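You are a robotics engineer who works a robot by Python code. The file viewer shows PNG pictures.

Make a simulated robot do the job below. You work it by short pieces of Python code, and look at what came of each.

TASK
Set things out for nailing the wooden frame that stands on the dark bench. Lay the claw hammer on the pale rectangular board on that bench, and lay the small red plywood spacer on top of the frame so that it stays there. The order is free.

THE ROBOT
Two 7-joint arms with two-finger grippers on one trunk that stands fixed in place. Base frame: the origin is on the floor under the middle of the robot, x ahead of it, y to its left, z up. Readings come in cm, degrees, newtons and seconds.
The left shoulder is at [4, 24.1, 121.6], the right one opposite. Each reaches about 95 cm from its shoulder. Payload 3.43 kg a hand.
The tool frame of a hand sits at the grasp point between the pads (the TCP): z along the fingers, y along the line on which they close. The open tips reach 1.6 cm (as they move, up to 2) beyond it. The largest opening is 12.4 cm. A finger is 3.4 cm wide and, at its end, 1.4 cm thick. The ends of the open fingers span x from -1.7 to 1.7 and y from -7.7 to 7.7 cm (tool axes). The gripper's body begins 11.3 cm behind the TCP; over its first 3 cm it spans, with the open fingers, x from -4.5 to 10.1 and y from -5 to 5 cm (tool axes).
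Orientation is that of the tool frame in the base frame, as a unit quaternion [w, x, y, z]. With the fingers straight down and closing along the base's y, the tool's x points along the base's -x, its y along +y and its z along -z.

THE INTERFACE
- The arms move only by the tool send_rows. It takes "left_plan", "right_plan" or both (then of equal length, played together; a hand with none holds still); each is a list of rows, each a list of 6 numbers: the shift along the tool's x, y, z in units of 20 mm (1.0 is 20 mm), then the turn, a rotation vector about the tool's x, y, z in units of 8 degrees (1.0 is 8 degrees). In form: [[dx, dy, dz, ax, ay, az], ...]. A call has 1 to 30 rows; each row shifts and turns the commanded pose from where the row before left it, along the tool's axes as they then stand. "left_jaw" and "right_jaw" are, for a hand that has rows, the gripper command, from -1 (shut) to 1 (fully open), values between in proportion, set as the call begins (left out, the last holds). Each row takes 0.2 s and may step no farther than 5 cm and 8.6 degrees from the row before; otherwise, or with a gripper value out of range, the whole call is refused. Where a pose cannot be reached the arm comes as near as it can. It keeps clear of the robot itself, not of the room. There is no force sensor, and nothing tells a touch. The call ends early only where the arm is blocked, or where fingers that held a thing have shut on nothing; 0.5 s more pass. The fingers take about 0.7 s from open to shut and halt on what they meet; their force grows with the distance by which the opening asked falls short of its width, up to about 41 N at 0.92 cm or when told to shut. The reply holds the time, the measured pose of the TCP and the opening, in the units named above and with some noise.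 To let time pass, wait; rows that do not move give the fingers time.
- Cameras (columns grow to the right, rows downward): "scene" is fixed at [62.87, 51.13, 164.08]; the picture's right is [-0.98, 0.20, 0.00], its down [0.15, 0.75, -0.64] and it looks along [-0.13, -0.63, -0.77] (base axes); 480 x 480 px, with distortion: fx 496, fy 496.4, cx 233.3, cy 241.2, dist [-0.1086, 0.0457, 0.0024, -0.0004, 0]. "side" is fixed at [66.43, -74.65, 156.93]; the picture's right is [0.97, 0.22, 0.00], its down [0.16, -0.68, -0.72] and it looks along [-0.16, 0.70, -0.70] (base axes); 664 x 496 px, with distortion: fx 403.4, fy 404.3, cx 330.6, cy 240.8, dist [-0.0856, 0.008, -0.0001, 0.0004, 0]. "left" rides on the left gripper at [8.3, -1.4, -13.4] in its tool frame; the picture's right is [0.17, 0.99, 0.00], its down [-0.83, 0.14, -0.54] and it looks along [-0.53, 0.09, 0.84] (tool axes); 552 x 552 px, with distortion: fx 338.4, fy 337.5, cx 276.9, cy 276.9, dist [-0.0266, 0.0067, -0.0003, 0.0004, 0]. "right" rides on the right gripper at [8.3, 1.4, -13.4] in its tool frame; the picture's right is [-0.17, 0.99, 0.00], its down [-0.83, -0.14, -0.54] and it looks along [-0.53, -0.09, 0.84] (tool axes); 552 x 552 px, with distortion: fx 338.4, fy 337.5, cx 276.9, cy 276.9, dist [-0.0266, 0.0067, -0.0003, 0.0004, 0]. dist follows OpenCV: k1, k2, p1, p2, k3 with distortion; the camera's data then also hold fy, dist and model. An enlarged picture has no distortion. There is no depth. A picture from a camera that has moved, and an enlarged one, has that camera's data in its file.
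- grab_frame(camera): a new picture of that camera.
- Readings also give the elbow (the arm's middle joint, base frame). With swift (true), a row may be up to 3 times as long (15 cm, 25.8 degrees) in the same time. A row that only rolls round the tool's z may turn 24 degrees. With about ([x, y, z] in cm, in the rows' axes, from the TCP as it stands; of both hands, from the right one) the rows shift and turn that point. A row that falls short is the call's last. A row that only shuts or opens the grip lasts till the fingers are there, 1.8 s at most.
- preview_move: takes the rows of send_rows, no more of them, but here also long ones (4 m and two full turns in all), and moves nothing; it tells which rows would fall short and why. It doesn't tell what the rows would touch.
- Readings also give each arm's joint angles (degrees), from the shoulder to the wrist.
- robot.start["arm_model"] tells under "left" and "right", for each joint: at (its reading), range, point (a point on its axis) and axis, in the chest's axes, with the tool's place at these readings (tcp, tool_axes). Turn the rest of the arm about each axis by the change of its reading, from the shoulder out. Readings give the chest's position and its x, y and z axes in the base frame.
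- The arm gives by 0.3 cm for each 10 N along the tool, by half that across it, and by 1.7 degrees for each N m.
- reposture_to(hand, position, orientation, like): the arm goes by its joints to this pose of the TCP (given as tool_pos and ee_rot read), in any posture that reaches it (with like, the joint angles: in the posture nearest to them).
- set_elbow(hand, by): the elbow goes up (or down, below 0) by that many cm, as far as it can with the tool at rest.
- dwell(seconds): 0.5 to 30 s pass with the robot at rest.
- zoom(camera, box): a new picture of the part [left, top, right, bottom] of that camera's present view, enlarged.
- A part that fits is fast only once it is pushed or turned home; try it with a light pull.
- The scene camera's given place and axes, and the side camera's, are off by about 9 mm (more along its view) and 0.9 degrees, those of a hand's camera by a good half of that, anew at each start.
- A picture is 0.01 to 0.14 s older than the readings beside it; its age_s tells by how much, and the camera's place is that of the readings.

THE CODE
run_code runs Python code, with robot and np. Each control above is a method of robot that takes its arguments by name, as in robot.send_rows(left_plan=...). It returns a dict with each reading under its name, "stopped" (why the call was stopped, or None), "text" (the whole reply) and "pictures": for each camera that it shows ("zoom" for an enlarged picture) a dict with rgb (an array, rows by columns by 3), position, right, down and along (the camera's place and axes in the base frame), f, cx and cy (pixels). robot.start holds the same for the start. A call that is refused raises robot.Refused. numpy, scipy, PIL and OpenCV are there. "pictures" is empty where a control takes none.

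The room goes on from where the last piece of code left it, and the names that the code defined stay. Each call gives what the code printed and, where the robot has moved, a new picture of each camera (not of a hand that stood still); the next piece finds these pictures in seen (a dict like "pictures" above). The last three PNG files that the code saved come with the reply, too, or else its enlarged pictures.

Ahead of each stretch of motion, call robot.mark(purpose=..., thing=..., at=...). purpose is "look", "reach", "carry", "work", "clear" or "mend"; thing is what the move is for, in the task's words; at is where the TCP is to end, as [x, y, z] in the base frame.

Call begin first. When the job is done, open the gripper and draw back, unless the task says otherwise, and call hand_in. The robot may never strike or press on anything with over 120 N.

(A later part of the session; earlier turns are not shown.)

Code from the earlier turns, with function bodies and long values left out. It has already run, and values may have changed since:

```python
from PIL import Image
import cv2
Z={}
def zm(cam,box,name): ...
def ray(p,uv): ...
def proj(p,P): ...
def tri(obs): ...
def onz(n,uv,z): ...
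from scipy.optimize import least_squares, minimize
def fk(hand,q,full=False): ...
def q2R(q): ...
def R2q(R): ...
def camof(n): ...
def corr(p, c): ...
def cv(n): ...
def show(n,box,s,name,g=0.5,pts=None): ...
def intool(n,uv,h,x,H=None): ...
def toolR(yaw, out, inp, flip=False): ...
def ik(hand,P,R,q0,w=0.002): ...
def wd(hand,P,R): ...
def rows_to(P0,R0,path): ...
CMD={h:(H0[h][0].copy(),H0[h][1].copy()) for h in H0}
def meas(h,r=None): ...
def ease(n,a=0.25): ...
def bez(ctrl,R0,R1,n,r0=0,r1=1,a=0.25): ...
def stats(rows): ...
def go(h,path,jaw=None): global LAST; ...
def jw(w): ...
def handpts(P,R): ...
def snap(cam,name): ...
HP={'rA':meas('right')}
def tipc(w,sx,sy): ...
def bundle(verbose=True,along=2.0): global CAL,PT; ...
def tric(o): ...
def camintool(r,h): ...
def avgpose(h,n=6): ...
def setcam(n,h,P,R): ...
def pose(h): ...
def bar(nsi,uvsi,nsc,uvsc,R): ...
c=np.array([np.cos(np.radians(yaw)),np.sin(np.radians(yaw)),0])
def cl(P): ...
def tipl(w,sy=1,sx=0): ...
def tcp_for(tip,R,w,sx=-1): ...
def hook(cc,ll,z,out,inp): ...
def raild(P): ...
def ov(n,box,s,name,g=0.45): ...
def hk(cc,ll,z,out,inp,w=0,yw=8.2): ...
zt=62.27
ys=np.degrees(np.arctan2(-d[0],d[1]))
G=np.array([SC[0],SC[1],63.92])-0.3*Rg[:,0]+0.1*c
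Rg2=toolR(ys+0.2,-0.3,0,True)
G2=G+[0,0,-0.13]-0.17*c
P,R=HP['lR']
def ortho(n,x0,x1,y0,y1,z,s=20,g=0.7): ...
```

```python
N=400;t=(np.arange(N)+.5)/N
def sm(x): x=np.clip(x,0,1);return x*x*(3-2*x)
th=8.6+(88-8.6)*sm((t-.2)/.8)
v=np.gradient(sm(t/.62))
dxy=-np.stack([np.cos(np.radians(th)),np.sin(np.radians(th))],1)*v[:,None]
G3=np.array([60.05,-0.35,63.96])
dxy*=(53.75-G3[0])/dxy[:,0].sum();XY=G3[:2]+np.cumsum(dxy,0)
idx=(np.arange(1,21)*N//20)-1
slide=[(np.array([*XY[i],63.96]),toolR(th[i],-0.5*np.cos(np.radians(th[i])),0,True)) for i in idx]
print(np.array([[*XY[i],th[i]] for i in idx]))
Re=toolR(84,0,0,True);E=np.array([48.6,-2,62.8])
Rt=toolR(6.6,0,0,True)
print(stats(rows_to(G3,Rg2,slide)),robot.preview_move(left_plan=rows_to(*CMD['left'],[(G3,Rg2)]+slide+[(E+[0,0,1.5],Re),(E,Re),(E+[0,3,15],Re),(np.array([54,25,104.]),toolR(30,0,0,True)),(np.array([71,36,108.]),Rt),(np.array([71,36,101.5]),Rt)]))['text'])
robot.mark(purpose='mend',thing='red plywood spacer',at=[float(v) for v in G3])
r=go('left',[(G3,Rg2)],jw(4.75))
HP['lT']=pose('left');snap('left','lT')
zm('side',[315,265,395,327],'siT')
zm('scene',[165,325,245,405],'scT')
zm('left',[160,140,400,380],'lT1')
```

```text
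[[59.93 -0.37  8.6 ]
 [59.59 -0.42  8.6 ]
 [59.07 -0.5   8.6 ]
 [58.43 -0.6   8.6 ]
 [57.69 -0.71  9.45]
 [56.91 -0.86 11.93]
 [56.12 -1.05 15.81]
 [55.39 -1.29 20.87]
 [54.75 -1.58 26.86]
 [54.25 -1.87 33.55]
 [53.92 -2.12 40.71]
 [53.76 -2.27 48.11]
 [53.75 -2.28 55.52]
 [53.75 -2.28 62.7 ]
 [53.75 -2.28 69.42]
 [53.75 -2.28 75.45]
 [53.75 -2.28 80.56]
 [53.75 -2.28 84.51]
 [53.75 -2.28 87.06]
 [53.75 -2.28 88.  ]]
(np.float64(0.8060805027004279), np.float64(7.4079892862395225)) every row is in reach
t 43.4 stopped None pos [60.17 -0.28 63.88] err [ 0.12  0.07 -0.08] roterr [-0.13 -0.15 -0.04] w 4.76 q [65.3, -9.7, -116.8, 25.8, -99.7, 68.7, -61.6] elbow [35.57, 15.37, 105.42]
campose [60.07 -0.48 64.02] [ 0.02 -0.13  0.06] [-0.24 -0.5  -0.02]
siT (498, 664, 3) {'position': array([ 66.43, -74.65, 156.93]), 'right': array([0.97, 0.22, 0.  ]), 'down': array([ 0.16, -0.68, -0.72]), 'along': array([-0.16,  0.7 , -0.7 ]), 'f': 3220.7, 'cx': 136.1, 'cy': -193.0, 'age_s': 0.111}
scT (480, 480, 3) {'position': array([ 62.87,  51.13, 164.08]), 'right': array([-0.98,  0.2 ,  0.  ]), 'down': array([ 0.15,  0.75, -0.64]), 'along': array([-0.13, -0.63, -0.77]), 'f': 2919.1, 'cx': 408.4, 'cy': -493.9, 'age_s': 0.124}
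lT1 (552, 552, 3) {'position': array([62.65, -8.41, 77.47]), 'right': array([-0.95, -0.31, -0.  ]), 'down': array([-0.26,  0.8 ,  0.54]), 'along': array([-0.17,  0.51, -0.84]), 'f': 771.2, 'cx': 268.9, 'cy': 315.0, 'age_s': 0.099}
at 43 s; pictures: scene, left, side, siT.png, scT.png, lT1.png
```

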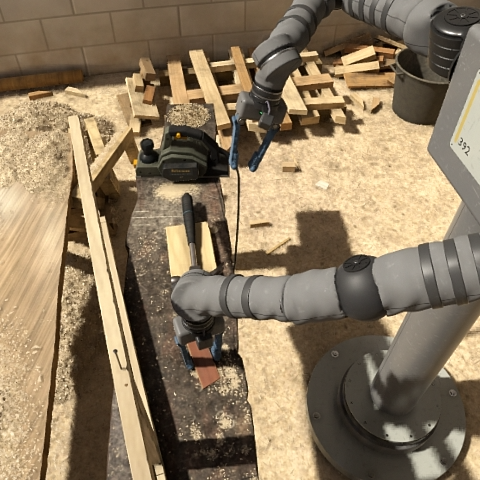

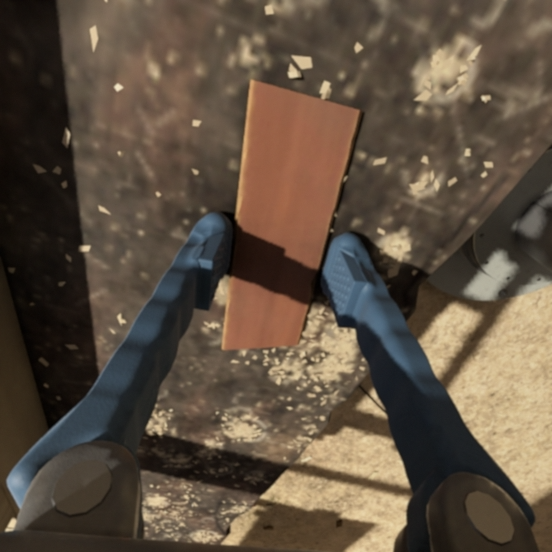

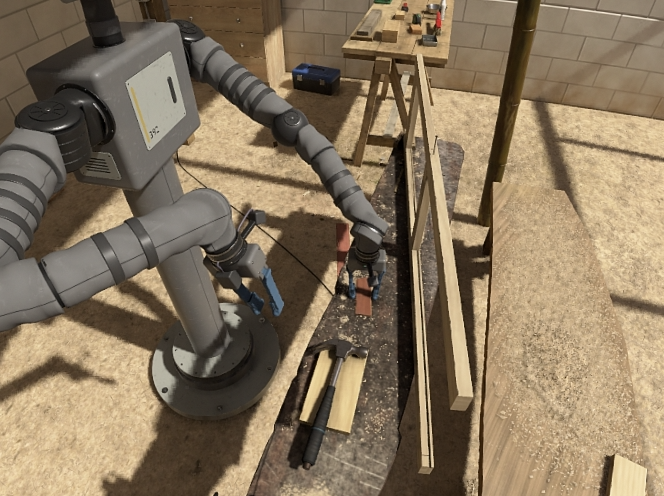

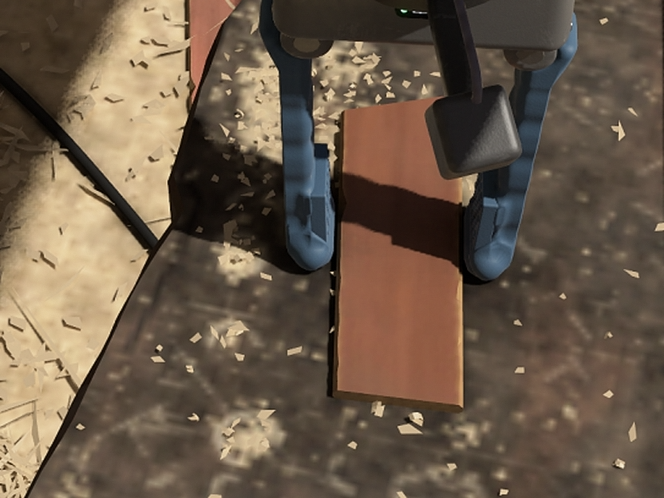

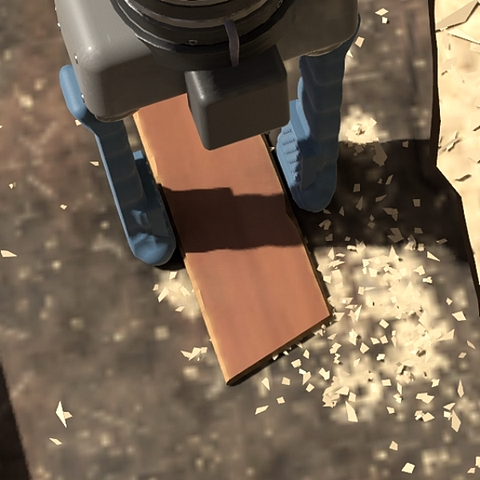

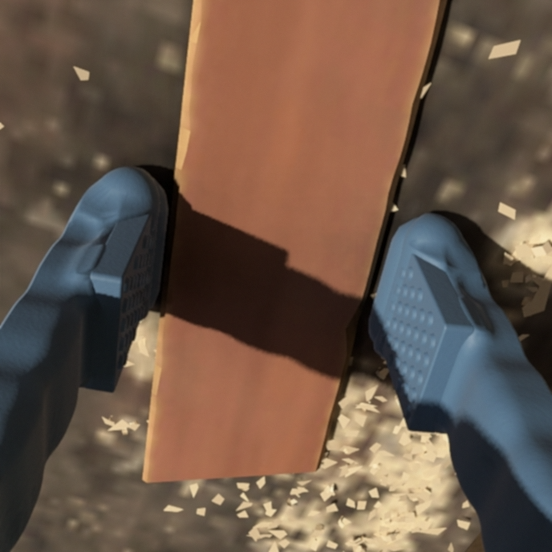

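```python
th=8.6+(93-8.6)*sm((t-.12)/.88)
v=np.gradient(sm(t/.6))
ths=np.maximum(8.6,th-6)
dxy=-np.stack([np.cos(np.radians(ths)),np.sin(np.radians(ths))],1)*v[:,None]
dxy*=(53.65-G3[0])/dxy[:,0].sum();XY=G3[:2]+np.cumsum(dxy,0)
slide=[(np.array([*XY[i],63.96]),toolR(th[i],-0.6*np.cos(np.radians(th[i])),0,True)) for i in idx]
print(stats(rows_to(*CMD['left'],slide)),slide[-1][0])
robot.mark(purpose='work',thing='red plywood spacer',at=[float(v) for v in slide[-1][0]])
r=go('left',slide)
HP['lU']=pose('left');snap('left','lU')
zm('side',[295,265,385,335],'siU')
zm('scene',[185,305,275,395],'scU')
```

```text
(np.float64(0.841687584570029), np.float64(7.178665505731708)) [53.65 -2.29 63.96]
t 47.7 stopped None pos [53.54 -2.27 64.07] err [-0.11  0.02  0.11] roterr [-0.03 -0.   -0.25] w 4.76 q [67.6, -0.9, -114.7, 53.6, -114.0, 67.9, 45.1] elbow [37.34, 20.7, 106.51]
campose [53.71 -2.24 63.85] [ 0.06  0.04 -0.11] [ 0.16 -0.18 -0.24]
siU (498, 664, 3) {'position': array([ 66.43, -74.65, 156.93]), 'right': array([0.97, 0.22, 0.  ]), 'down': array([ 0.16, -0.68, -0.72]), 'along': array([-0.16,  0.7 , -0.7 ]), 'f': 2855.0, 'cx': 264.9, 'cy': -171.0, 'age_s': 0.125}
scU (480, 480, 3) {'position': array([ 62.87,  51.13, 164.08]), 'right': array([-0.98,  0.2 ,  0.  ]), 'down': array([ 0.15,  0.75, -0.64]), 'along': array([-0.13, -0.63, -0.77]), 'f': 2608.3, 'cx': 257.5, 'cy': -335.5, 'age_s': 0.105}
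at 48 s; pictures: scene, left, side, siU.png, scU.png
```

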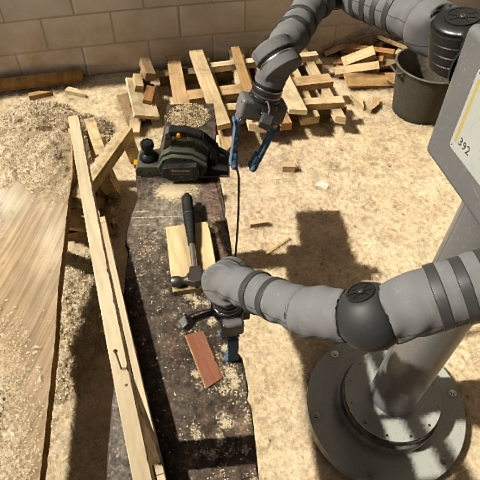

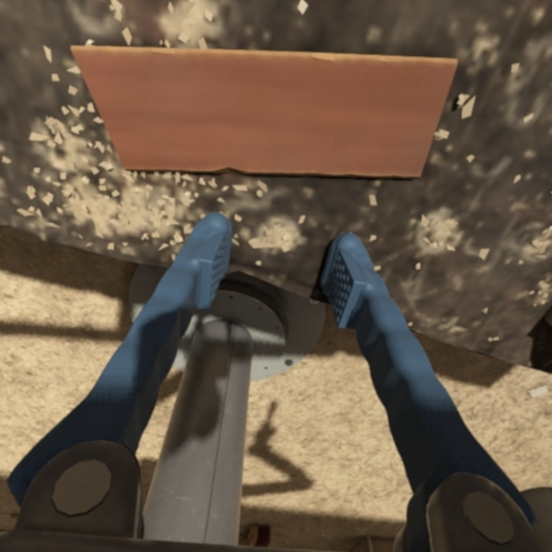

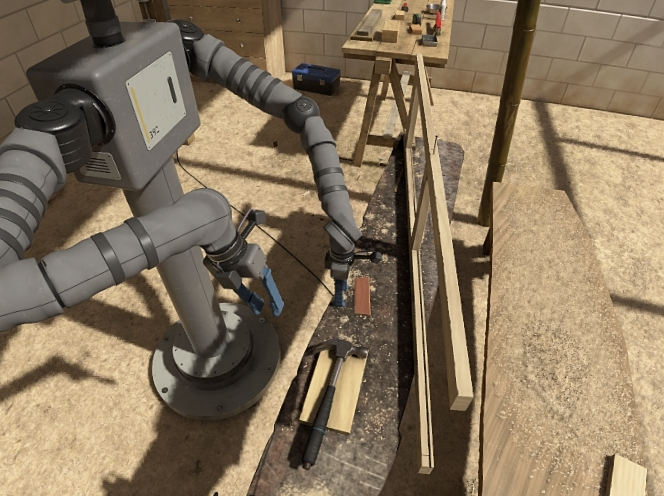

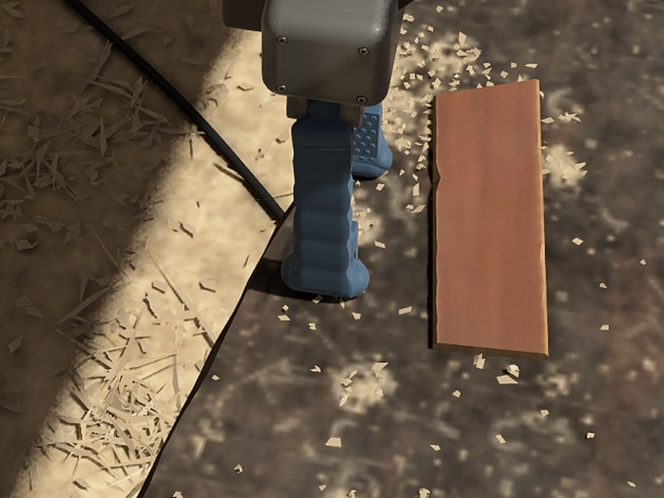

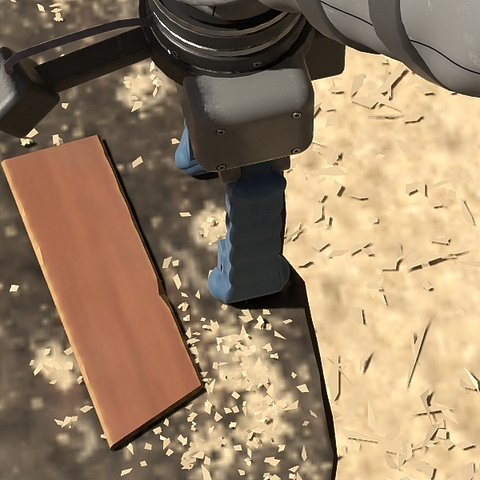

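```python
def spacer(obs):
    X={}
    for k,o in obs.items():
        pts=[onz(cv(n),uv,zt) for n,uv in o.items()];X[k]=np.mean(pts,axis=0);print(k,np.array(pts)[:,:2].tolist() and np.array(pts)[:,:2].round(2).tolist())
    M={'A':(2.19,-6.95),'B':(-2.19,-6.65),'C':(-2.19,6.25),'D':(2.19,7.45)}
    def f(x):
        a=np.radians(x[2]);Rr=np.array([[np.cos(a),-np.sin(a)],[np.sin(a),np.cos(a)]])
        return np.concatenate([x[:2]+Rr@M[k]-X[k][:2] for k in X])
    s=least_squares(f,[58,0,30]);print('spacer',s.x,'res',np.abs(s.fun).max());return s.x
S=spacer({'A':dict(siU=(547,354),lU=(457,60),scU=(2,161)),'B':dict(siU=(436,342),lU=(419,176),scU=(97,135)),'C':dict(siU=(437,94),lU=(123,169),scU=(200,385)),'D':dict(siU=(537,79),lU=(72,47),scU=(110,446))})
P,R=HP['lU']
for n,uv,X in [('lU',(215,230),None)]: pass
YH=84
def push(xy,z,out=-11,inp=-6,w=6.0,yw=YH):
    R=toolR(yw,out,inp,True);return np.array([xy[0],xy[1],z])-R@tipl(w,-1,-1),R
def body(S,p):
    a=np.radians(S[2]);return S[:2]+np.array([[np.cos(a),-np.sin(a)],[np.sin(a),np.cos(a)]])@np.array(p)
st=body(S,(3.45,4.3));Q0=push(st,62.47);print(st,Q0[0],wd('left',*Q0))
for sy in(-1,1):
    for sx in(-1,1):print(sy,sx,Q0[0]+Q0[1]@tipl(6,sy,sx))
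P0,R0=CMD['left']
p1=bez([P0,P0+[0,0,3.5],Q0[0]+[0,0,4],Q0[0]+[0,0,2],Q0[0]],R0,Q0[1],10,0.1,0.8,a=0.35)
for P,R in p1: print(P,min((P+R@tipl(6,sy,sx))[2] for sy in(-1,1) for sx in(-1,1)))
CR=body(S,(0,-8))
def arc(p,CR,a):
    a=np.radians(a);return CR+np.array([[np.cos(a),-np.sin(a)],[np.sin(a),np.cos(a)]])@(p-CR)
p2=[push(arc(st,CR,74*u),62.47) for u in ease(18)]
print(p2[-1][0],robot.preview_move(left_plan=rows_to(P0,R0,p1+p2))['text'])
```

```text
A [[63.19, -7.09], [63.16, -7.14], [63.17, -7.08]]
B [[58.77, -7.5], [58.79, -7.6], [58.77, -7.52]]
C [[56.49, 5.26], [56.36, 5.17], [56.45, 5.22]]
D [[60.57, 7.06], [60.56, 6.93], [60.63, 7.1]]
spacer [59.75 -0.62 10.26] res 0.07680591944397719
[62.38  4.22] [62.79  0.66 64.62] 68.25131076000183
-1 -1 [62.38  4.22 62.47]
-1 1 [64.35  4.01 62.68]
1 -1 [61.44 -3.24 63.92]
1 1 [63.42 -3.45 64.13]
[53.67 -2.28 64.23] 62.88398037156908
[53.97 -2.18 64.99] 63.64158085504128
[54.91 -1.88 65.93] 64.46835555826097
[56.56 -1.35 66.75] 65.10644215529678
[58.34 -0.77 67.19] 65.37104845684081
[60.17 -0.19 67.27] 65.28522441659322
[61.92  0.38 66.78] 64.62840488273588
[62.7   0.63 65.71] 63.56228778923318
[62.78  0.66 64.89] 62.74495135556306
[62.79  0.66 64.62] 62.47
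[49.69 -7.4  64.62] every row is in reach
at 48 s; pictures: scene, side
```

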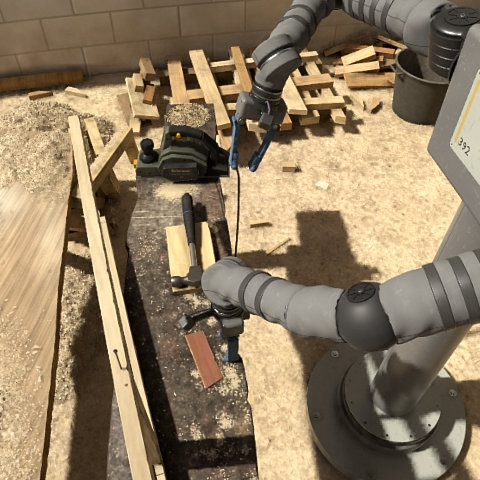

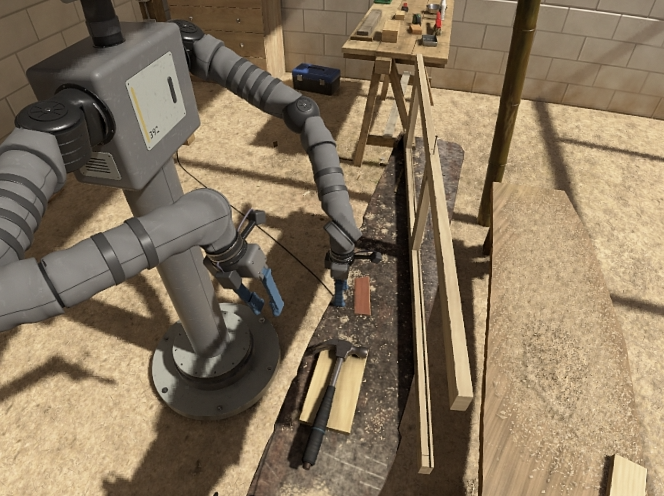

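```python
robot.mark(purpose='mend',thing='red plywood spacer',at=[float(v) for v in Q0[0]])
r=go('left',p1,jw(6.0))
HP['lV']=pose('left');snap('left','lV')
zm('side',[325,255,405,320],'siV')
zm('scene',[160,325,240,405],'scV')
zm('left',[130,160,290,320],'lV1')
```

```text
t 50.0 stopped None pos [62.64  0.72 64.75] err [-0.15  0.06  0.13] roterr [ 0.47 -0.23  0.28] w 5.97 q [64.7, 1.7, -105.1, 38.4, -103.5, 58.3, 15.4] elbow [36.89, 22.22, 104.8]
campose [62.81  0.77 64.65] [0.03 0.11 0.03] [ 0.42 -0.27  0.36]
siV (498, 664, 3) {'position': array([ 66.43, -74.65, 156.93]), 'right': array([0.97, 0.22, 0.  ]), 'down': array([ 0.16, -0.68, -0.72]), 'along': array([-0.16,  0.7 , -0.7 ]), 'f': 3071.5, 'cx': 68.2, 'cy': -107.8, 'age_s': 0.131}
scV (480, 480, 3) {'position': array([ 62.87,  51.13, 164.08]), 'right': array([-0.98,  0.2 ,  0.  ]), 'down': array([ 0.15,  0.75, -0.64]), 'along': array([-0.13, -0.63, -0.77]), 'f': 2919.1, 'cx': 438.3, 'cy': -493.9, 'age_s': 0.111}
lV1 (552, 552, 3) {'position': array([70.01,  3.9 , 78.39]), 'right': array([ 0.05, -0.98,  0.2 ]), 'down': array([-0.88,  0.05,  0.47]), 'along': array([-0.47, -0.2 , -0.86]), 'f': 1156.0, 'cx': 506.4, 'cy': 403.5, 'age_s': 0.119}
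at 50 s; pictures: scene, left, side, siV.png, scV.png, lV1.png
```

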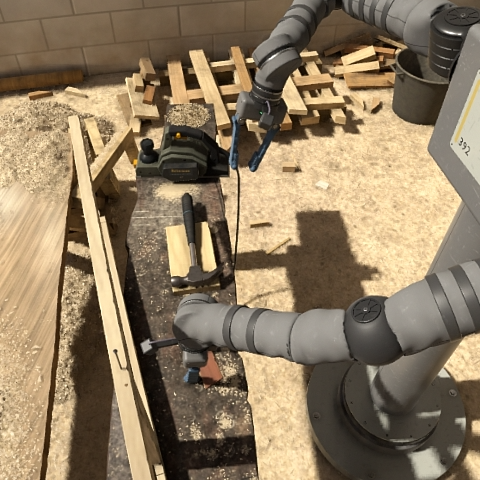

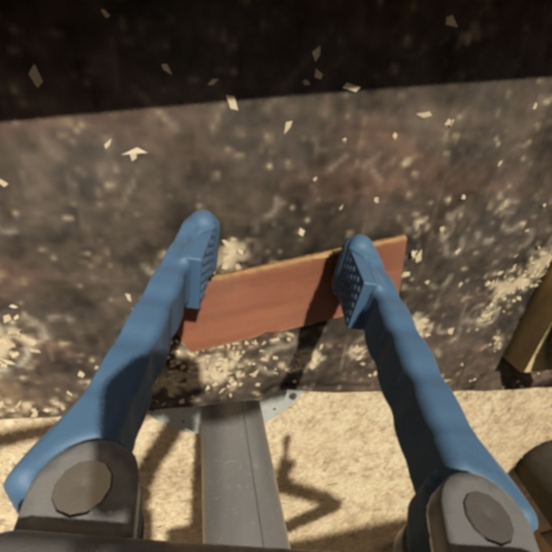

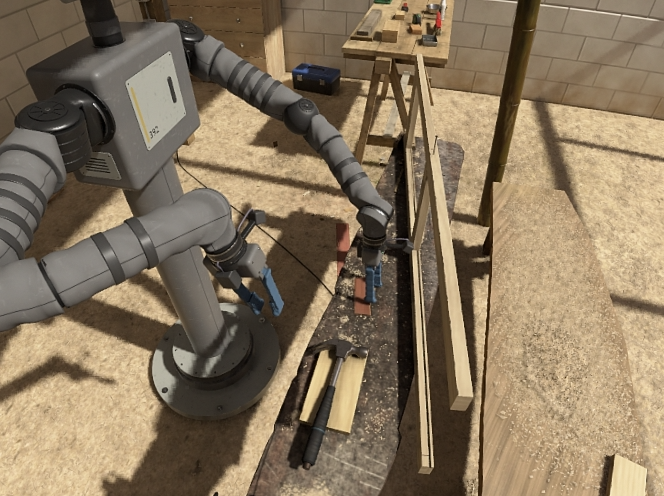

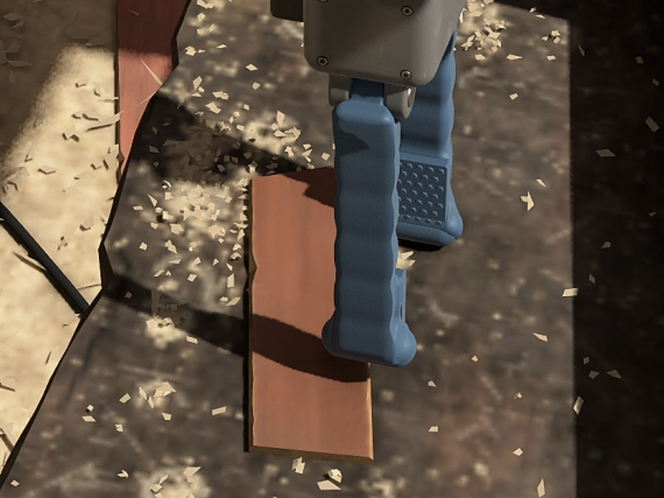

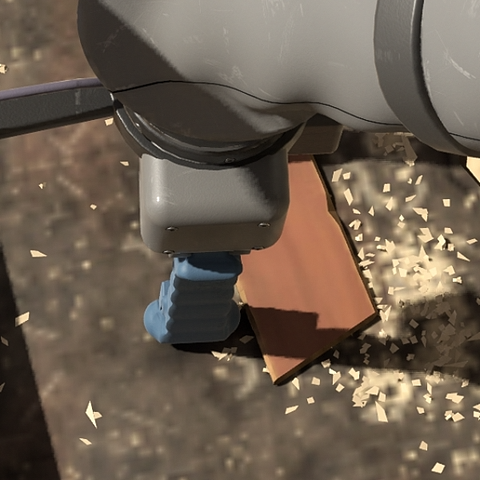

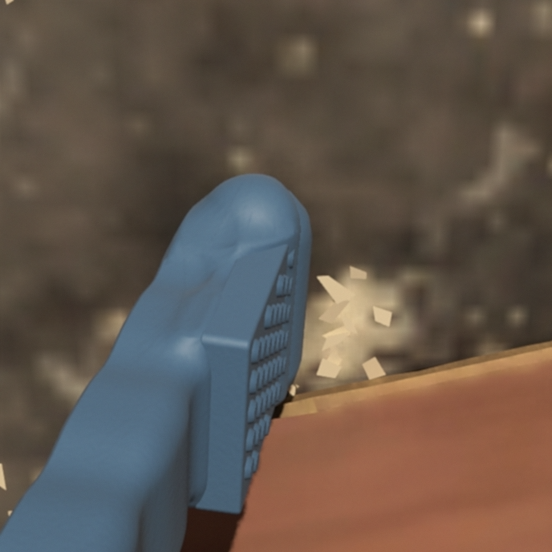

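```python
robot.mark(purpose='work',thing='red plywood spacer',at=[float(v) for v in p2[-1][0]])
r=go('left',[push(arc(st,CR,a),62.44) for a in [1,3,5.5,8,10.5,12.5,14]])
HP['lW']=pose('left');snap('left','lW')
zm('side',[315,255,395,320],'siW')
zm('scene',[170,325,250,405],'scW')
zm('left',[140,160,440,460],'lW1')
```

```text
t 51.9 stopped None pos [59.85  0.64 64.77] err [0.18 0.07 0.18] roterr [ 0.49 -0.41 -0.4 ] w 6.0 q [66.0, 6.7, -107.6, 51.6, -108.4, 56.0, 26.4] elbow [37.11, 25.47, 105.72]
campose [59.87  0.58 64.72] [0.19 0.01 0.13] [ 0.55 -0.62 -0.19]
siW (498, 664, 3) {'position': array([ 66.43, -74.65, 156.93]), 'right': array([0.97, 0.22, 0.  ]), 'down': array([ 0.16, -0.68, -0.72]), 'along': array([-0.16,  0.7 , -0.7 ]), 'f': 3075.8, 'cx': 144.5, 'cy': -108.0, 'age_s': 0.122}
scW (480, 480, 3) {'position': array([ 62.87,  51.13, 164.08]), 'right': array([-0.98,  0.2 ,  0.  ]), 'down': array([ 0.15,  0.75, -0.64]), 'along': array([-0.13, -0.63, -0.77]), 'f': 2919.1, 'cx': 378.5, 'cy': -493.9, 'age_s': 0.101}
lW1 (552, 552, 3) {'position': array([67.01,  3.61, 78.51]), 'right': array([ 0.04, -0.98,  0.2 ]), 'down': array([-0.89,  0.06,  0.46]), 'along': array([-0.46, -0.19, -0.87]), 'f': 614.3, 'cx': 251.8, 'cy': 214.4, 'age_s': 0.109}
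at 52 s; pictures: scene, left, side, siW.png, scW.png, lW1.png
```

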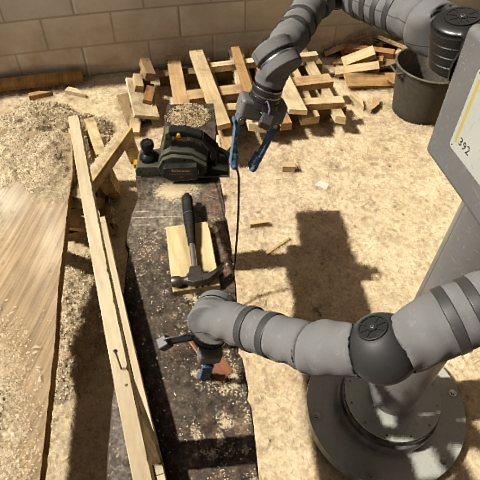

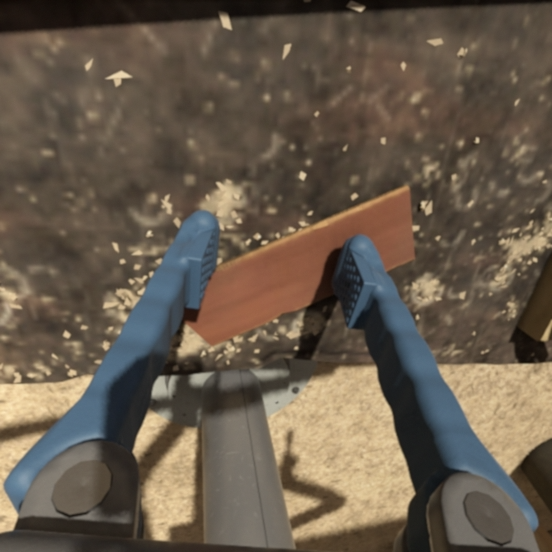

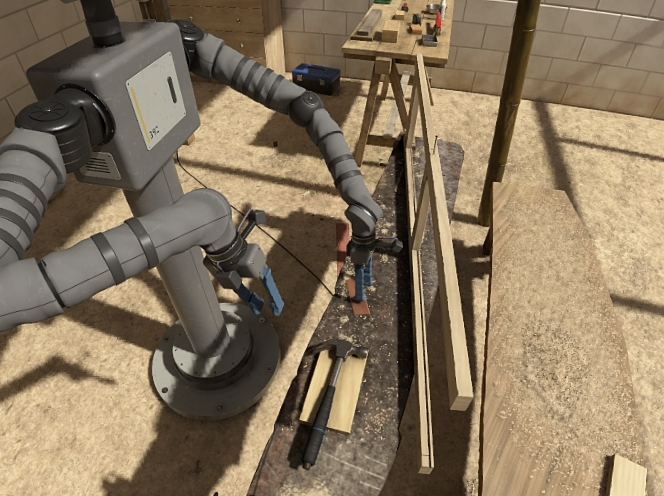

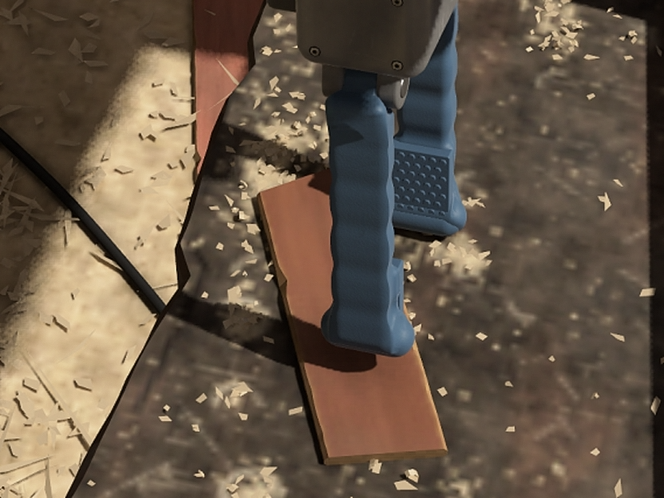

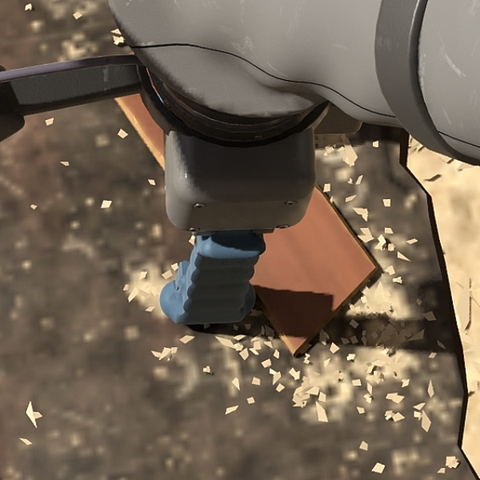

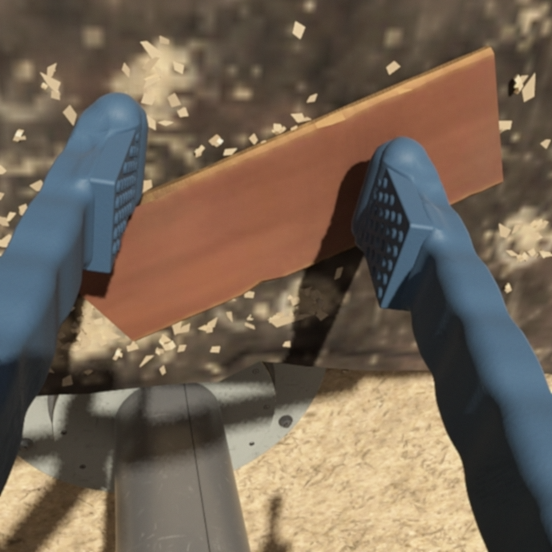

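```python
S1=spacer({'A':dict(siW=(443,448),lW1=(494,51)),'B':dict(siW=(328,457),lW1=(502,181)),'C':dict(siW=(259,194),lW1=(135,340),scW=(379,267)),'D':dict(scW=(294,353))})
def pivot(Sa,Sb):
    a=np.radians(Sb[2]-Sa[2]);Rr=np.array([[np.cos(a),-np.sin(a)],[np.sin(a),np.cos(a)]]);return np.linalg.solve(np.eye(2)-Rr,Sb[:2]-Rr@Sa[:2])
def inbody(S,p):
    a=np.radians(S[2]);return np.array([[np.cos(a),np.sin(a)],[-np.sin(a),np.cos(a)]])@(np.array(p[:2])-S[:2])
PV=pivot(S,S1);print(PV,inbody(S,PV))
P,R=HP['lW'];print('pusher',inbody(S1,P+R@tipl(6,-1,-1)))
for a in(70,75,80): print(a,arc(S1[:2],PV,a-S1[2]))
```

```text
A [[62.93, -6.71], [62.97, -6.98]]
B [[58.84, -8.05], [58.78, -8.27]]
C [[53.88, 3.78], [53.81, 3.69], [53.68, 3.91]]
D [[57.49, 6.64]]
spacer [58.27 -1.16 22.35] res 0.08653542693812799
[61.56 -7.86] [ 0.5  -7.45]
pusher [3.16 4.47]
70 [54.39 -5.78]
75 [54.24 -6.42]
80 [54.14 -7.06]
at 52 s; pictures: none, as the robot has not moved
```

```python
cur=arc(st,CR,14);CR2=body(S1,(-0.4,-7.6))
p2=[push(arc(cur,CR2,58*u),62.46) for u in ease(18,0.18)]
print(p2[-1][0])
robot.mark(purpose='work',thing='red plywood spacer',at=[float(v) for v in p2[-1][0]])
r=go('left',p2)
HP['lX']=pose('left');snap('left','lX')
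zm('side',[295,275,385,345],'siX')
zm('scene',[180,290,270,380],'scX')
zm('left',[160,80,460,380],'lX1')
```

```text
[49.81 -6.59 64.61]
t 55.9 stopped None pos [49.8  -6.39 64.62] err [-0.01  0.2   0.01] roterr [ 0.49 -0.14  0.04] w 6.0 q [66.3, 5.8, -112.2, 71.0, -124.3, 56.6, 54.1] elbow [37.27, 24.88, 105.62]
campose [49.88 -6.44 64.47] [ 0.07  0.15 -0.14] [ 0.48 -0.43  0.13]
siX (498, 664, 3) {'position': array([ 66.43, -74.65, 156.93]), 'right': array([0.97, 0.22, 0.  ]), 'down': array([ 0.16, -0.68, -0.72]), 'along': array([-0.16,  0.7 , -0.7 ]), 'f': 2847.5, 'cx': 265.1, 'cy': -241.4, 'age_s': 0.105}
scX (480, 480, 3) {'position': array([ 62.87,  51.13, 164.08]), 'right': array([-0.98,  0.2 ,  0.  ]), 'down': array([ 0.15,  0.75, -0.64]), 'along': array([-0.13, -0.63, -0.77]), 'f': 2618.3, 'cx': 284.1, 'cy': -257.5, 'age_s': 0.118}
lX1 (552, 552, 3) {'position': array([57.05, -3.35, 78.23]), 'right': array([ 0.04, -0.98,  0.2 ]), 'down': array([-0.88,  0.05,  0.46]), 'along': array([-0.46, -0.2 , -0.86]), 'f': 613.5, 'cx': 215.0, 'cy': 362.6, 'age_s': 0.126}
at 56 s; pictures: scene, left, side, siX.png, scX.png, lX1.png
```

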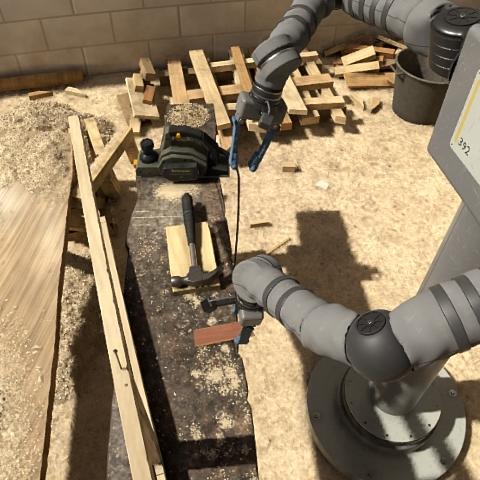

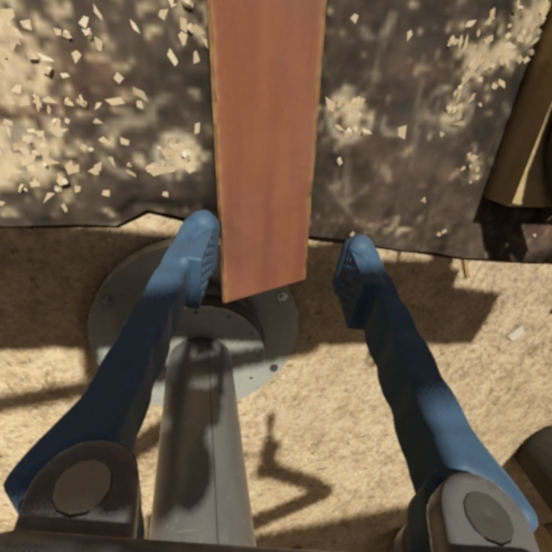

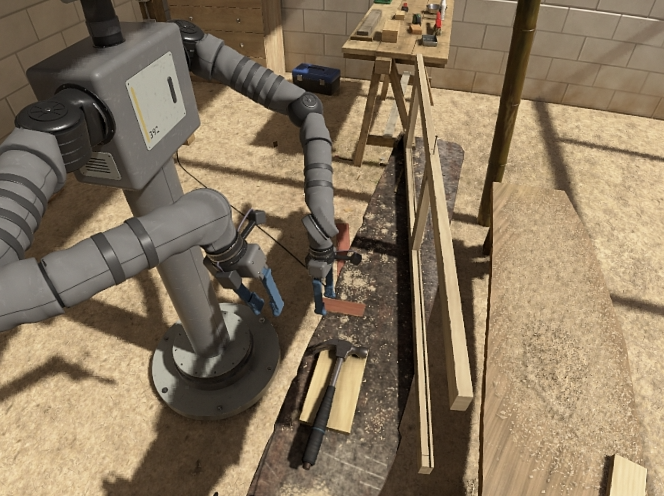

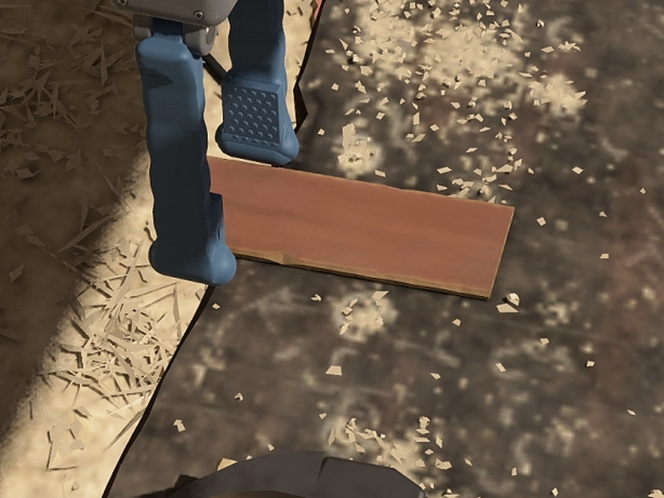

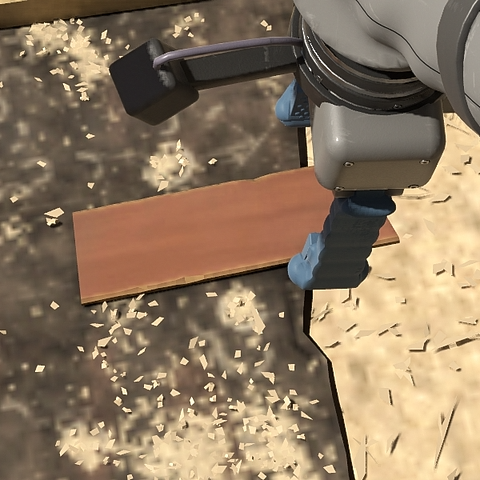

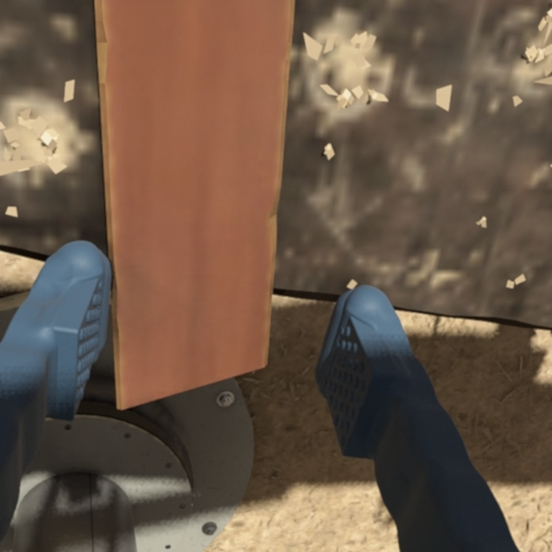

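```python
S2=spacer({'A':dict(siX=(513,208),scX=(81,297)),'B':dict(siX=(491,291),scX=(73,212)),'C':dict(lX1=(263,368)),'D':dict(lX1=(122,408),scX=(398,238))})
for n,uv in [('lX1',(0,249)),('lX1',(45,261)),('lX1',(275,295)),('lX1',(335,302)),('lX1',(400,309)),('lX1',(550,328)),('scX',(307,130)),('scX',(307,165)),('scX',(311,300)),('scX',(310,330)),('siX',(296,130)),('siX',(208,287)),('siX',(180,345))]:
    X=onz(cv(n),uv,61.75);print(n,X,inbody(S2,X))
P,R=HP['lX']
for sy in(-1,1):
    for sx in(-1,1):
        X=P+R@tipl(6,sy,sx);print(sy,sx,X,inbody(S2,X))
# bench side face as seen from the start by the hand cameras
for n,uv in [('r1',(300,89)),('r1',(300,74)),('l1',(190,39)),('l1',(190,14))]:
    print(n,[onz(cv(n),uv,z) for z in (61.75,58.5)])
```

```text
A [[61.3, -3.78], [61.25, -3.83]]
B [[61.1, -8.0], [60.96, -8.12]]
C [[47.99, -8.5]]
D [[46.92, -4.2], [46.9, -3.86]]
spacer [54.33 -6.1  91.21] res 0.1318421670196699
lX1 [51.73 -1.21 61.75] [4.94 2.49]
lX1 [51.38 -2.32 61.75] [3.84 2.87]
lX1 [50.16 -8.84 61.75] [-2.66  4.22]
lX1 [ 49.86 -10.79  61.75] [-4.59  4.57]
lX1 [ 49.53 -13.02  61.75] [-6.81  4.94]
lX1 [ 48.58 -18.78  61.75] [-12.56   6.01]
scX [ 49.66 -10.51  61.75] [-4.31  4.76]
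scX [50.05 -8.68 61.75] [-2.49  4.33]
scX [51.3  -1.91 61.75] [4.25 2.94]
scX [51.64 -0.49 61.75] [5.66 2.57]
siX [51.71 -1.42 61.75] [4.73 2.52]
siX [49.97 -9.97 61.75] [-3.77  4.44]
siX [ 49.54 -12.88  61.75] [-6.68  4.93]
-1 -1 [49.48 -2.86 62.35] [3.34 4.78]
-1 1 [51.45 -3.06 62.57] [3.1  2.81]
1 -1 [ 48.55 -10.33  63.73] [-4.11  5.87]
1 1 [ 50.52 -10.54  63.95] [-4.36  3.9 ]
r1 [array([ 49.65, -10.94,  61.75]), array([ 50.88, -10.79,  58.5 ])]
r1 [array([ 48.01, -10.76,  61.75]), array([ 49.17, -10.6 ,  58.5 ])]
l1 [array([51.66, -5.05, 61.75]), array([52.97, -5.71, 58.5 ])]
l1 [array([49.99, -5.09, 61.75]), array([51.22, -5.76, 58.5 ])]
at 56 s; pictures: none, as the robot has not moved
```

```python
YG,IG=83.5,12
Re=toolR(YG,0,IG,True);E=np.array([48.65,-4.55,62.08])+0.3*Re[:,2]
P0,R0=CMD['left']
path=bez([P0,P0+[-0.9,0.6,0.9],E+[-0.1,0,3.6],E+[-0.1,0,1.5],E],R0,Re,9,0,0.65,a=0.35)
def edgex(y): return 49.5+(y+13)*0.107
def clr(X):
    dx=max(edgex(X[1])-X[0],0);dz=max(X[2]-61.9,0);return np.hypot(dx,dz)-0.7
def clrs(X):
    b=inbody(S2,X);d=np.array([max(abs(b[0])-2.3,0),max(b[1]-7.5,0),max(X[2]-62.4,61.9-X[2],0)]);return np.linalg.norm(d)-0.75
for P,R in [(P0,R0)]+path:
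    print(P,[np.array([min(clr(P+R@tipl(w,sy,sx)) for sx in(-1,1)) for sy in(-1,1)]) for w in(6,9.8)],[np.array([min(clrs(P+R@tipl(w,sy,sx)) for sx in(-1,1)) for sy in(-1,1)]) for w in(6,9.8)])
print(stats(rows_to(P0,R0,path)),wd('left',E,Re),robot.preview_move(left_plan=rows_to(P0,R0,path))['text'])
print(np.linalg.norm(handpts(E,Re)[:,None]-handpts(*CMD['right'])[None],axis=2).min())
```

```text
[49.81 -6.59 64.61] [array([0.07, 1.52]), array([-0.1 ,  2.08])] [array([-0.07,  1.73]), array([1.76, 3.55])]
[49.72 -6.53 64.69] [array([0.17, 1.56]), array([0.02, 2.1 ])] [array([0.05, 1.72]), array([1.85, 3.52])]
[49.46 -6.29 64.92] [array([0.43, 1.65]), array([0.33, 2.15])] [array([0.44, 1.63]), array([2.19, 3.36])]
[49.05 -5.76 65.08] [array([0.68, 1.6 ]), array([0.65, 2.02])] [array([1.1 , 1.34]), array([2.87, 2.9 ])]
[48.7  -5.08 64.69] [array([0.63, 1.1 ]), array([0.67, 1.4 ])] [array([1.73, 0.51]), array([3.6 , 1.96])]
[48.57 -4.73 63.9 ] [array([0.43, 0.53]), array([0.46, 0.63])] [array([ 2.11, -0.6 ]), array([3.99, 1.12])]
[48.54 -4.58 63.04] [array([0.43, 0.48]), array([0.38, 0.45])] [array([ 2.31, -0.74]), array([4.17, 0.84])]
[48.56 -4.55 62.34] [array([0.42, 0.47]), array([0.36, 0.44])] [array([ 2.51, -0.08]), array([4.28, 0.88])]
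[48.58 -4.54 61.93] [array([0.4 , 0.45]), array([0.34, 0.42])] [array([2.67, 0.33]), array([4.37, 1.04])]
[48.59 -4.54 61.79] [array([0.39, 0.44]), array([0.33, 0.41])] [array([2.74, 0.47]), array([4.41, 1.11])]
(np.float64(0.8773342575013595), np.float64(5.539834500557532)) 67.84330544461041 every row is in reach
19.908795222917462
at 56 s; pictures: scene, side
```

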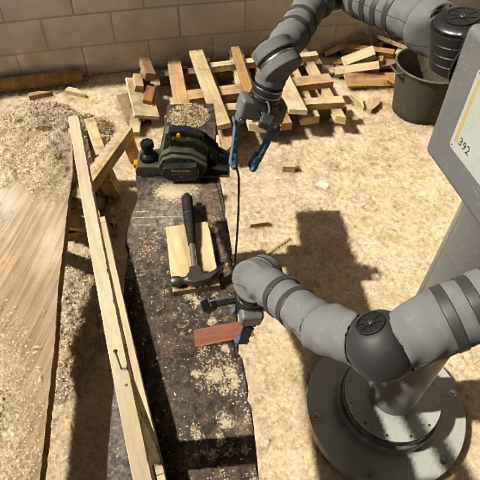

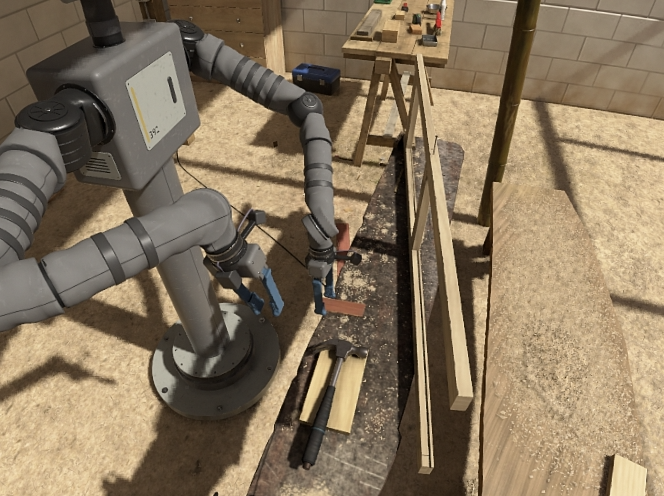

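```python
robot.mark(purpose='reach',thing='red plywood spacer',at=[float(v) for v in E])
r=go('left',path,jw(9.8))
HP['lY']=pose('left');snap('left','lY')
zm('side',[295,270,385,340],'siY')
zm('scene',[185,295,275,385],'scY')
zm('left',[120,130,440,450],'lY1')
```

```text
t 58.2 stopped None pos [48.59 -4.58 61.68] err [ 0.   -0.04 -0.11] roterr [ 0.12 -0.28  0.14] w 9.8 q [62.8, -8.3, -114.6, 40.3, -105.6, 76.8, 22.8] elbow [35.22, 16.24, 103.98]
campose [48.69 -4.45 61.62] [ 0.1   0.09 -0.17] [ 0.17 -0.48  0.09]
siY (498, 664, 3) {'position': array([ 66.43, -74.65, 156.93]), 'right': array([0.97, 0.22, 0.  ]), 'down': array([ 0.16, -0.68, -0.72]), 'along': array([-0.16,  0.7 , -0.7 ]), 'f': 2847.5, 'cx': 265.1, 'cy': -205.7, 'age_s': 0.111}
scY (480, 480, 3) {'position': array([ 62.87,  51.13, 164.08]), 'right': array([-0.98,  0.2 ,  0.  ]), 'down': array([ 0.15,  0.75, -0.64]), 'along': array([-0.13, -0.63, -0.77]), 'f': 2615.8, 'cx': 257.3, 'cy': -283.8, 'age_s': 0.124}
lY1 (552, 552, 3) {'position': array([59.59, -4.31, 73.09]), 'right': array([ 0.05, -1.  , -0.04]), 'down': array([-0.71, -0.06,  0.7 ]), 'along': array([-0.7 , -0.01, -0.72]), 'f': 575.7, 'cx': 270.7, 'cy': 253.0, 'age_s': 0.099}
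at 58 s; pictures: scene, left, side, siY.png, scY.png, lY1.png
```

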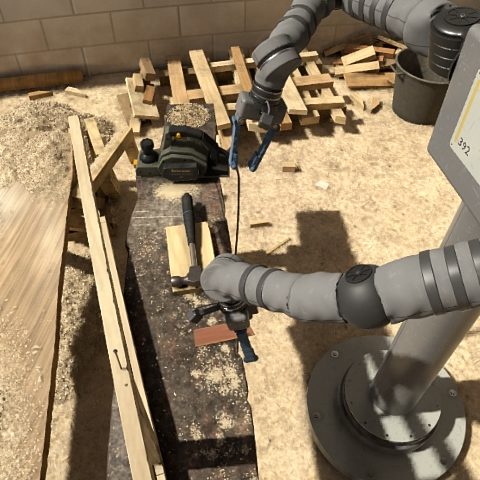

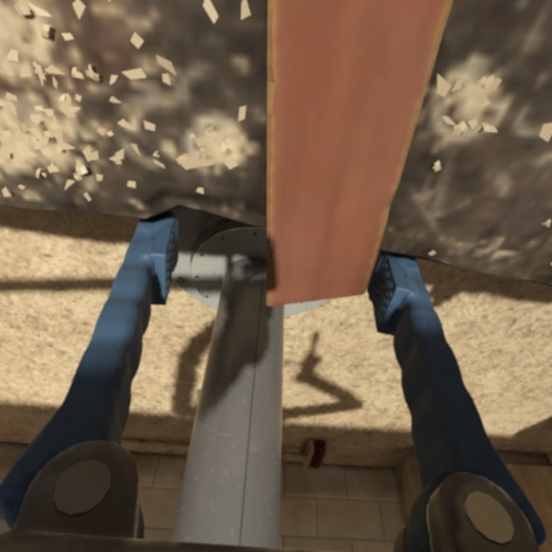

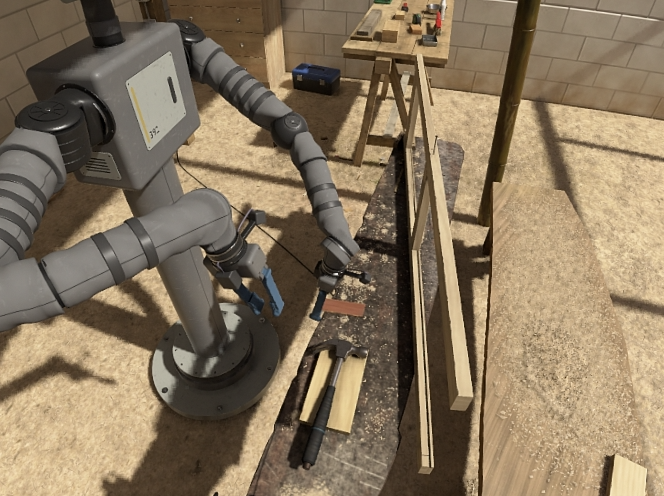

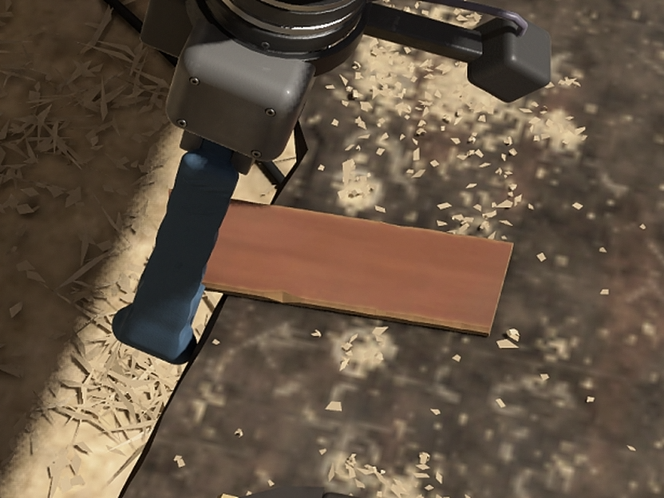

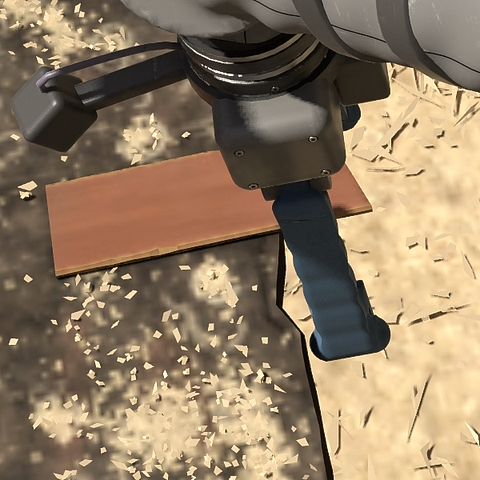

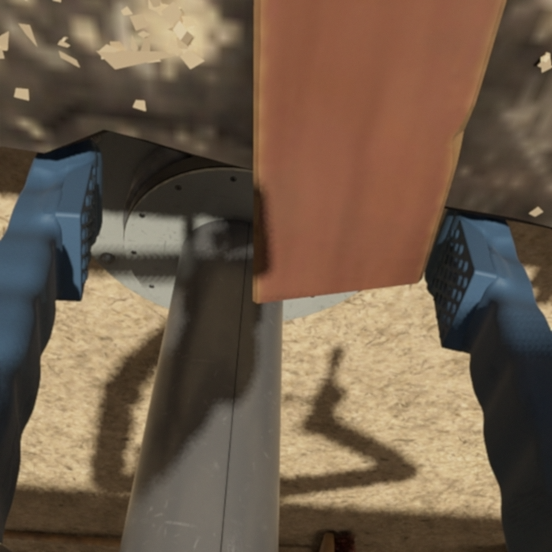

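```python
r=go('left',[CMD['left']],jw(3.55))
HP['lZ']=pose('left');snap('left','lZ')
zm('side',[295,270,385,340],'siZ')
zm('scene',[185,295,275,385],'scZ')
zm('left',[160,150,400,390],'lZ1')
```

```text
t 59.7 stopped None pos [48.59 -4.59 61.66] err [ 0.   -0.05 -0.13] roterr [ 0.12 -0.28  0.14] w 4.02 q [62.8, -8.3, -114.6, 40.2, -105.6, 76.8, 22.8] elbow [35.22, 16.24, 103.98]
campose [48.69 -4.45 61.6 ] [ 0.11  0.09 -0.19] [ 0.15 -0.49  0.08]
siZ (498, 664, 3) {'position': array([ 66.43, -74.65, 156.93]), 'right': array([0.97, 0.22, 0.  ]), 'down': array([ 0.16, -0.68, -0.72]), 'along': array([-0.16,  0.7 , -0.7 ]), 'f': 2847.5, 'cx': 265.1, 'cy': -205.7, 'age_s': 0.121}
scZ (480, 480, 3) {'position': array([ 62.87,  51.13, 164.08]), 'right': array([-0.98,  0.2 ,  0.  ]), 'down': array([ 0.15,  0.75, -0.64]), 'along': array([-0.13, -0.63, -0.77]), 'f': 2615.8, 'cx': 257.3, 'cy': -283.8, 'age_s': 0.1}
lZ1 (552, 552, 3) {'position': array([59.59, -4.31, 73.07]), 'right': array([ 0.05, -1.  , -0.04]), 'down': array([-0.71, -0.06,  0.7 ]), 'along': array([-0.7 , -0.01, -0.72]), 'f': 771.2, 'cx': 268.9, 'cy': 291.8, 'age_s': 0.108}
at 60 s; pictures: scene, left, side, siZ.png, scZ.png, lZ1.png
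```

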